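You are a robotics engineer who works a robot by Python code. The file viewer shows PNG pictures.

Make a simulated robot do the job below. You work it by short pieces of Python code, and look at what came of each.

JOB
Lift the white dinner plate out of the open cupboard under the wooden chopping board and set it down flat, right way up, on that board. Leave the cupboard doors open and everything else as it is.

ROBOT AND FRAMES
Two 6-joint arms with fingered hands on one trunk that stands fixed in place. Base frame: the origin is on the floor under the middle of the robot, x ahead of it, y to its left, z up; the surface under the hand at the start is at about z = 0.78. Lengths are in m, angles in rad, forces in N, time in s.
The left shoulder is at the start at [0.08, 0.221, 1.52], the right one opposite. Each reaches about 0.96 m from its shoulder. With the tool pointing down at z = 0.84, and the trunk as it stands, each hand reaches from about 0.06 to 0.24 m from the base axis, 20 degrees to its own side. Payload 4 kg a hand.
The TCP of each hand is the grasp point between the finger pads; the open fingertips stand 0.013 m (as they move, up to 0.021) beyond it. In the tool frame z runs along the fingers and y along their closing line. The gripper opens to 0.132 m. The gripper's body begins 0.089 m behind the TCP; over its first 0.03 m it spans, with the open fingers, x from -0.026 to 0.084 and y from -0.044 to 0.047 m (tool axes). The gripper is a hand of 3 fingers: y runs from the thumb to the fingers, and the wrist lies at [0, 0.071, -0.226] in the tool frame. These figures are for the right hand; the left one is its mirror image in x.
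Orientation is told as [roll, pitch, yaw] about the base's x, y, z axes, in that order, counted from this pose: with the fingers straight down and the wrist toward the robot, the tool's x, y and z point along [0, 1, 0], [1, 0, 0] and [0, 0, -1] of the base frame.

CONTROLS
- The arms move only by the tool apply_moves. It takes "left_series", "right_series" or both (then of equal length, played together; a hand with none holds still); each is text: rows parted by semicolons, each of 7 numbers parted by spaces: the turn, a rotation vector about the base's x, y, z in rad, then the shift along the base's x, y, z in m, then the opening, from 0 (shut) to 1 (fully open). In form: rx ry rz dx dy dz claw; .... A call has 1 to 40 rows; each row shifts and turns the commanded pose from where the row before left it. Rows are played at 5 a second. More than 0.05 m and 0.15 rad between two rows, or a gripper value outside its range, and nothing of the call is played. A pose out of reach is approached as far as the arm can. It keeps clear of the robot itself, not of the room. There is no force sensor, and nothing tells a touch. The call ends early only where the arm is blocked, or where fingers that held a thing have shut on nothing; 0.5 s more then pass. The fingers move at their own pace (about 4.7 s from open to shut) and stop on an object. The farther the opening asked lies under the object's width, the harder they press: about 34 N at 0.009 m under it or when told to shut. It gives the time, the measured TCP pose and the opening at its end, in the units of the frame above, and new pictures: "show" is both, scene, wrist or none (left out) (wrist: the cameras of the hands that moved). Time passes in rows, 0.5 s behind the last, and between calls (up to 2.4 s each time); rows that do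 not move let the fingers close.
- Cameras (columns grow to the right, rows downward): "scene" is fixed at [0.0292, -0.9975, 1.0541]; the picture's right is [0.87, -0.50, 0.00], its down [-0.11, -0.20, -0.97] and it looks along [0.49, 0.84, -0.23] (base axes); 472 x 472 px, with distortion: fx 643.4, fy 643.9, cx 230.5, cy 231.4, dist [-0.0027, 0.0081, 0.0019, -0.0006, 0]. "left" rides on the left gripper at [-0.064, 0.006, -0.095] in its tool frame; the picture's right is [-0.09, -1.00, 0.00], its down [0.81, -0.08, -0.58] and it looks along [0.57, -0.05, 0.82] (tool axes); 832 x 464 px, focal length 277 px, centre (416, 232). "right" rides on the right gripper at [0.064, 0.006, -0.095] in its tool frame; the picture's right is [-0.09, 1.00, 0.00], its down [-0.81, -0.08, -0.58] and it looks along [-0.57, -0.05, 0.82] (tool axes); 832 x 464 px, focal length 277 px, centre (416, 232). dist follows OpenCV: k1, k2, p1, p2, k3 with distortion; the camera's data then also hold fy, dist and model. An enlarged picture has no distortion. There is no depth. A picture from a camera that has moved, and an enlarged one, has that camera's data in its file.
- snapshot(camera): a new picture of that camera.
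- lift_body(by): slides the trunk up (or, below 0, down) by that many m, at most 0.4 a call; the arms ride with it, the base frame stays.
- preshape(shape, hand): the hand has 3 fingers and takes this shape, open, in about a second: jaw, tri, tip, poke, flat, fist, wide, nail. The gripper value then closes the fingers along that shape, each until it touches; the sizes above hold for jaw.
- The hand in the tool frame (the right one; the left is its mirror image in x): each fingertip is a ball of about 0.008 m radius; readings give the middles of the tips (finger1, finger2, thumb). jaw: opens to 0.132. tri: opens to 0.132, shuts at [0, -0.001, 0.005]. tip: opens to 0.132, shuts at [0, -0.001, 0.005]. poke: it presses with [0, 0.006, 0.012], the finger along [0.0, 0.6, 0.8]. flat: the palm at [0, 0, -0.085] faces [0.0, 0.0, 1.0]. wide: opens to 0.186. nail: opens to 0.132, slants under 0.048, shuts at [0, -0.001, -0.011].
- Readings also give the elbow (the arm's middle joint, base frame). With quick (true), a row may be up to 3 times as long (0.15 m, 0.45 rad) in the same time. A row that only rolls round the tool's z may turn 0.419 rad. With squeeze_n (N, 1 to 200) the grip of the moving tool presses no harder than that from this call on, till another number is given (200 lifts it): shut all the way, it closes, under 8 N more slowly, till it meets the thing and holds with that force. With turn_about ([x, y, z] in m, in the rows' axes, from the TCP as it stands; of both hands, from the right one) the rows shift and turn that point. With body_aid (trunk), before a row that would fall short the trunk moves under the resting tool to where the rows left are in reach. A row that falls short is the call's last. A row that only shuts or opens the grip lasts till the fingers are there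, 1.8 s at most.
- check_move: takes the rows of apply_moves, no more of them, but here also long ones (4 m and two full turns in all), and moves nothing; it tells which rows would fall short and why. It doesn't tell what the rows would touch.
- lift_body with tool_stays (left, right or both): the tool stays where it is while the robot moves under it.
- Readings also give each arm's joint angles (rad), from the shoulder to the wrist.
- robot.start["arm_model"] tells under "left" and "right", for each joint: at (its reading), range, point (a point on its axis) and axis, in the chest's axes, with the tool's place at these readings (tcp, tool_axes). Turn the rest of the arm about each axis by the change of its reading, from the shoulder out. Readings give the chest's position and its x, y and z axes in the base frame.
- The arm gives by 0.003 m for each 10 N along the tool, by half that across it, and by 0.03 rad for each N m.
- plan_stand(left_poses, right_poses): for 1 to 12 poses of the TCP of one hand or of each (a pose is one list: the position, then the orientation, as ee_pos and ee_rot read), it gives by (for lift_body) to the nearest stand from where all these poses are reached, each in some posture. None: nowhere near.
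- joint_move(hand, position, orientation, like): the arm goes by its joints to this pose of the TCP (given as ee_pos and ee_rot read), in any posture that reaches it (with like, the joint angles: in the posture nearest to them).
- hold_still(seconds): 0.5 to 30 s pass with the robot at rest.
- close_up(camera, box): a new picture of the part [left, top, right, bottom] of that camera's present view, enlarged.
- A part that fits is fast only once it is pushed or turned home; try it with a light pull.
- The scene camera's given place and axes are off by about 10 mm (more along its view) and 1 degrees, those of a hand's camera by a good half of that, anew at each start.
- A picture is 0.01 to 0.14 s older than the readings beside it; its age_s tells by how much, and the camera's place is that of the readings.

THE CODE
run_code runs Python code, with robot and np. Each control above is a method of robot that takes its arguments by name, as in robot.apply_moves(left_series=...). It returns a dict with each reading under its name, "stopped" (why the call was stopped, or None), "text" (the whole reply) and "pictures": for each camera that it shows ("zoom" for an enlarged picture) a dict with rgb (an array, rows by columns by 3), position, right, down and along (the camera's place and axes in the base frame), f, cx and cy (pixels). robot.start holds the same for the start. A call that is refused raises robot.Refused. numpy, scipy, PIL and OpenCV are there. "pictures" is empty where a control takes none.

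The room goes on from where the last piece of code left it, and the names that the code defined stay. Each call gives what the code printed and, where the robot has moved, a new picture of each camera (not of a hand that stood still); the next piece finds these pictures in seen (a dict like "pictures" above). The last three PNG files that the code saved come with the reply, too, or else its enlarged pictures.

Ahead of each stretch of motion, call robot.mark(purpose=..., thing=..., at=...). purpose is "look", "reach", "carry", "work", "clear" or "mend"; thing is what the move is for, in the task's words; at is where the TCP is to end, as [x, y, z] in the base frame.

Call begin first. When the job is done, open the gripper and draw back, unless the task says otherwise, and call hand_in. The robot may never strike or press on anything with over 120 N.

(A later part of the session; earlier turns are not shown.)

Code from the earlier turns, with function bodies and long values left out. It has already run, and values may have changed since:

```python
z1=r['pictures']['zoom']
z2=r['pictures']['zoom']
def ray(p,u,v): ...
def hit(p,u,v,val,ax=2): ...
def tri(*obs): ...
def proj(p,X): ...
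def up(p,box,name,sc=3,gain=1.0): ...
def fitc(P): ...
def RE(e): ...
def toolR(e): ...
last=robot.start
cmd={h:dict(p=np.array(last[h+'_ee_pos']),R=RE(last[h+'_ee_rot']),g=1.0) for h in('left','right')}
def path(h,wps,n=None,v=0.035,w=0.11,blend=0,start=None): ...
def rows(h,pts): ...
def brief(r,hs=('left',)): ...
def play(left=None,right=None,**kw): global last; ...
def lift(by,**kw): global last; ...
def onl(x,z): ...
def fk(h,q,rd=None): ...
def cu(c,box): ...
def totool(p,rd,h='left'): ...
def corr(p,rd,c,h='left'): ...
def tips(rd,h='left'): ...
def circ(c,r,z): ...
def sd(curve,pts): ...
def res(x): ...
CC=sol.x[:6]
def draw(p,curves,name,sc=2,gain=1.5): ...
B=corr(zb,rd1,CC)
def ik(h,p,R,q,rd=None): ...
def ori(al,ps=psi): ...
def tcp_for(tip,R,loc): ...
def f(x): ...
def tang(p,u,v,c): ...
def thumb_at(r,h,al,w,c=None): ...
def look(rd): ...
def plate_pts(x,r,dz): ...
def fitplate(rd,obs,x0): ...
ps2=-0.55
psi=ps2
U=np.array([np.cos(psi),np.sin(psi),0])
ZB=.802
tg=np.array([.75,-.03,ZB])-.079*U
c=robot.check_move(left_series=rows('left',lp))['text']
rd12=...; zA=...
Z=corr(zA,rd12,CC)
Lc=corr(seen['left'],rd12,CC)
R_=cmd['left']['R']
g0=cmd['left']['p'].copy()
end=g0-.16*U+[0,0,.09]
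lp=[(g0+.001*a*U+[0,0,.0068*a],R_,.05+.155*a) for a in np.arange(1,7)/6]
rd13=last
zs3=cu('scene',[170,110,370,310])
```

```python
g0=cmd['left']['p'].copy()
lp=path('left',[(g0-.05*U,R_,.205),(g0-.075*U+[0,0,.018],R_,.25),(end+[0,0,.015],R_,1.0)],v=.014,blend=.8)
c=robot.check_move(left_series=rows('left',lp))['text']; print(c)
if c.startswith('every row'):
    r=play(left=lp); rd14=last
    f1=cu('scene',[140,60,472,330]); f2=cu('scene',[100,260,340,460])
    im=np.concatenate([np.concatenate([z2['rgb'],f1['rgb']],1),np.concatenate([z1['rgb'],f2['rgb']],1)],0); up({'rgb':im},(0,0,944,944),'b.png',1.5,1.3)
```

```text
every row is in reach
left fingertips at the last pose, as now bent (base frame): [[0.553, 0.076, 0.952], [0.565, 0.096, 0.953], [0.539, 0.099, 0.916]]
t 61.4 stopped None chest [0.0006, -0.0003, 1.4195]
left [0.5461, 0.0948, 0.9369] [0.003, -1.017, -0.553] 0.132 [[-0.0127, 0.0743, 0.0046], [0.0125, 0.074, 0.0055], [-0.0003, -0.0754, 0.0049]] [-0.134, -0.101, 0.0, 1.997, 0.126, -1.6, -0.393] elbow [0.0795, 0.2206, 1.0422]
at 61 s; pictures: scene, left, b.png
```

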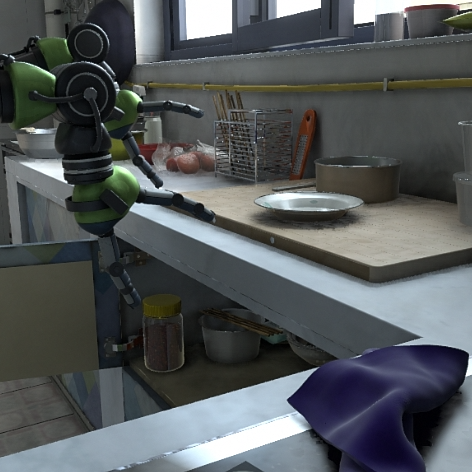

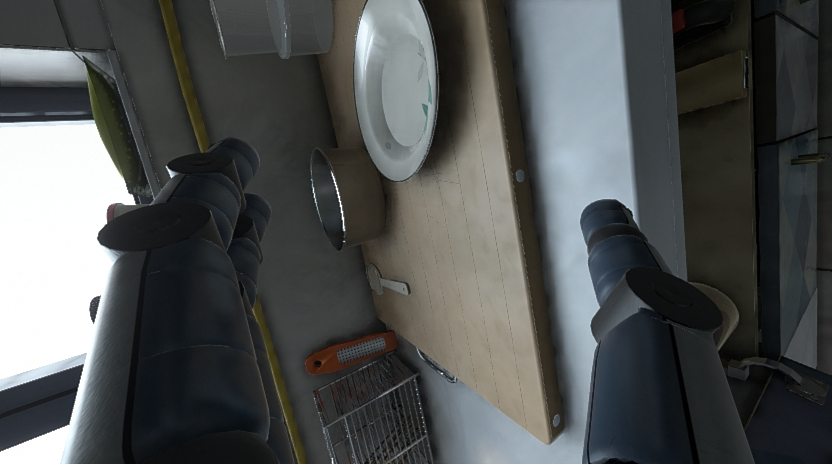

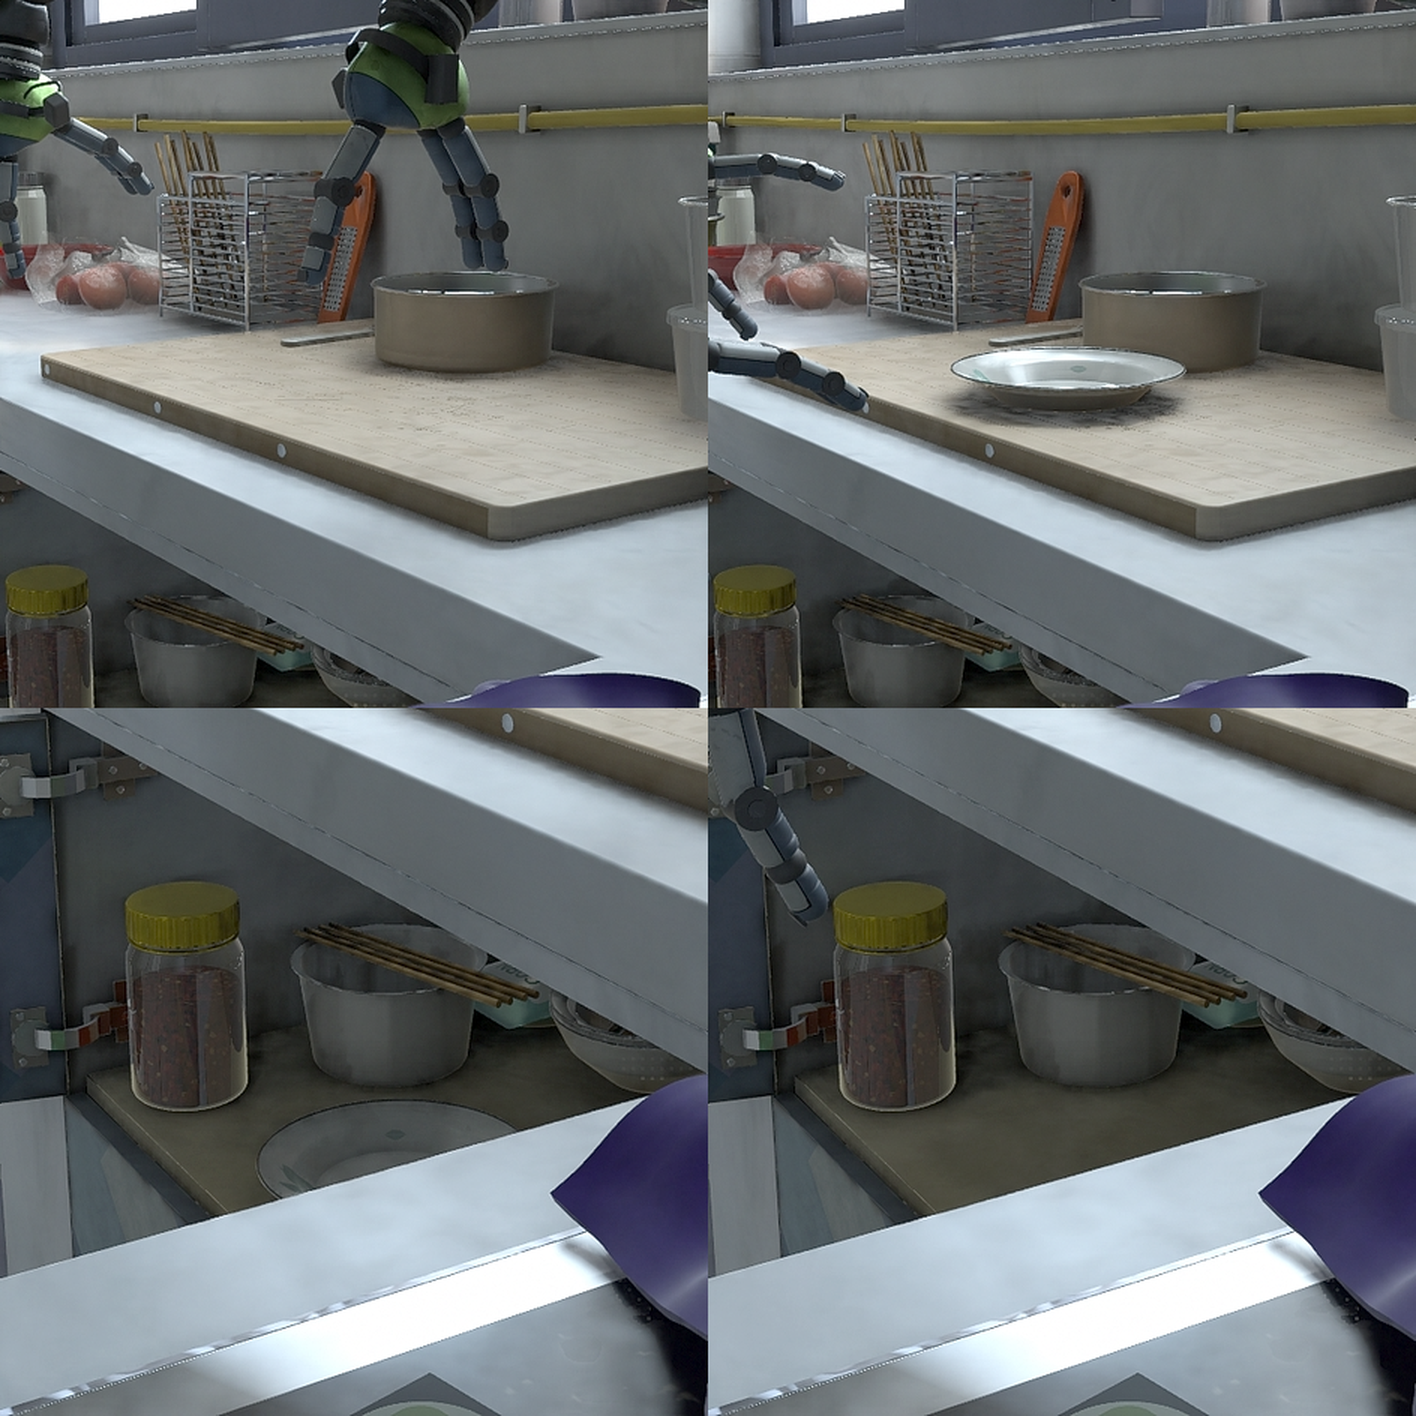

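Request:
hand_in()

```text
Handed in.
```

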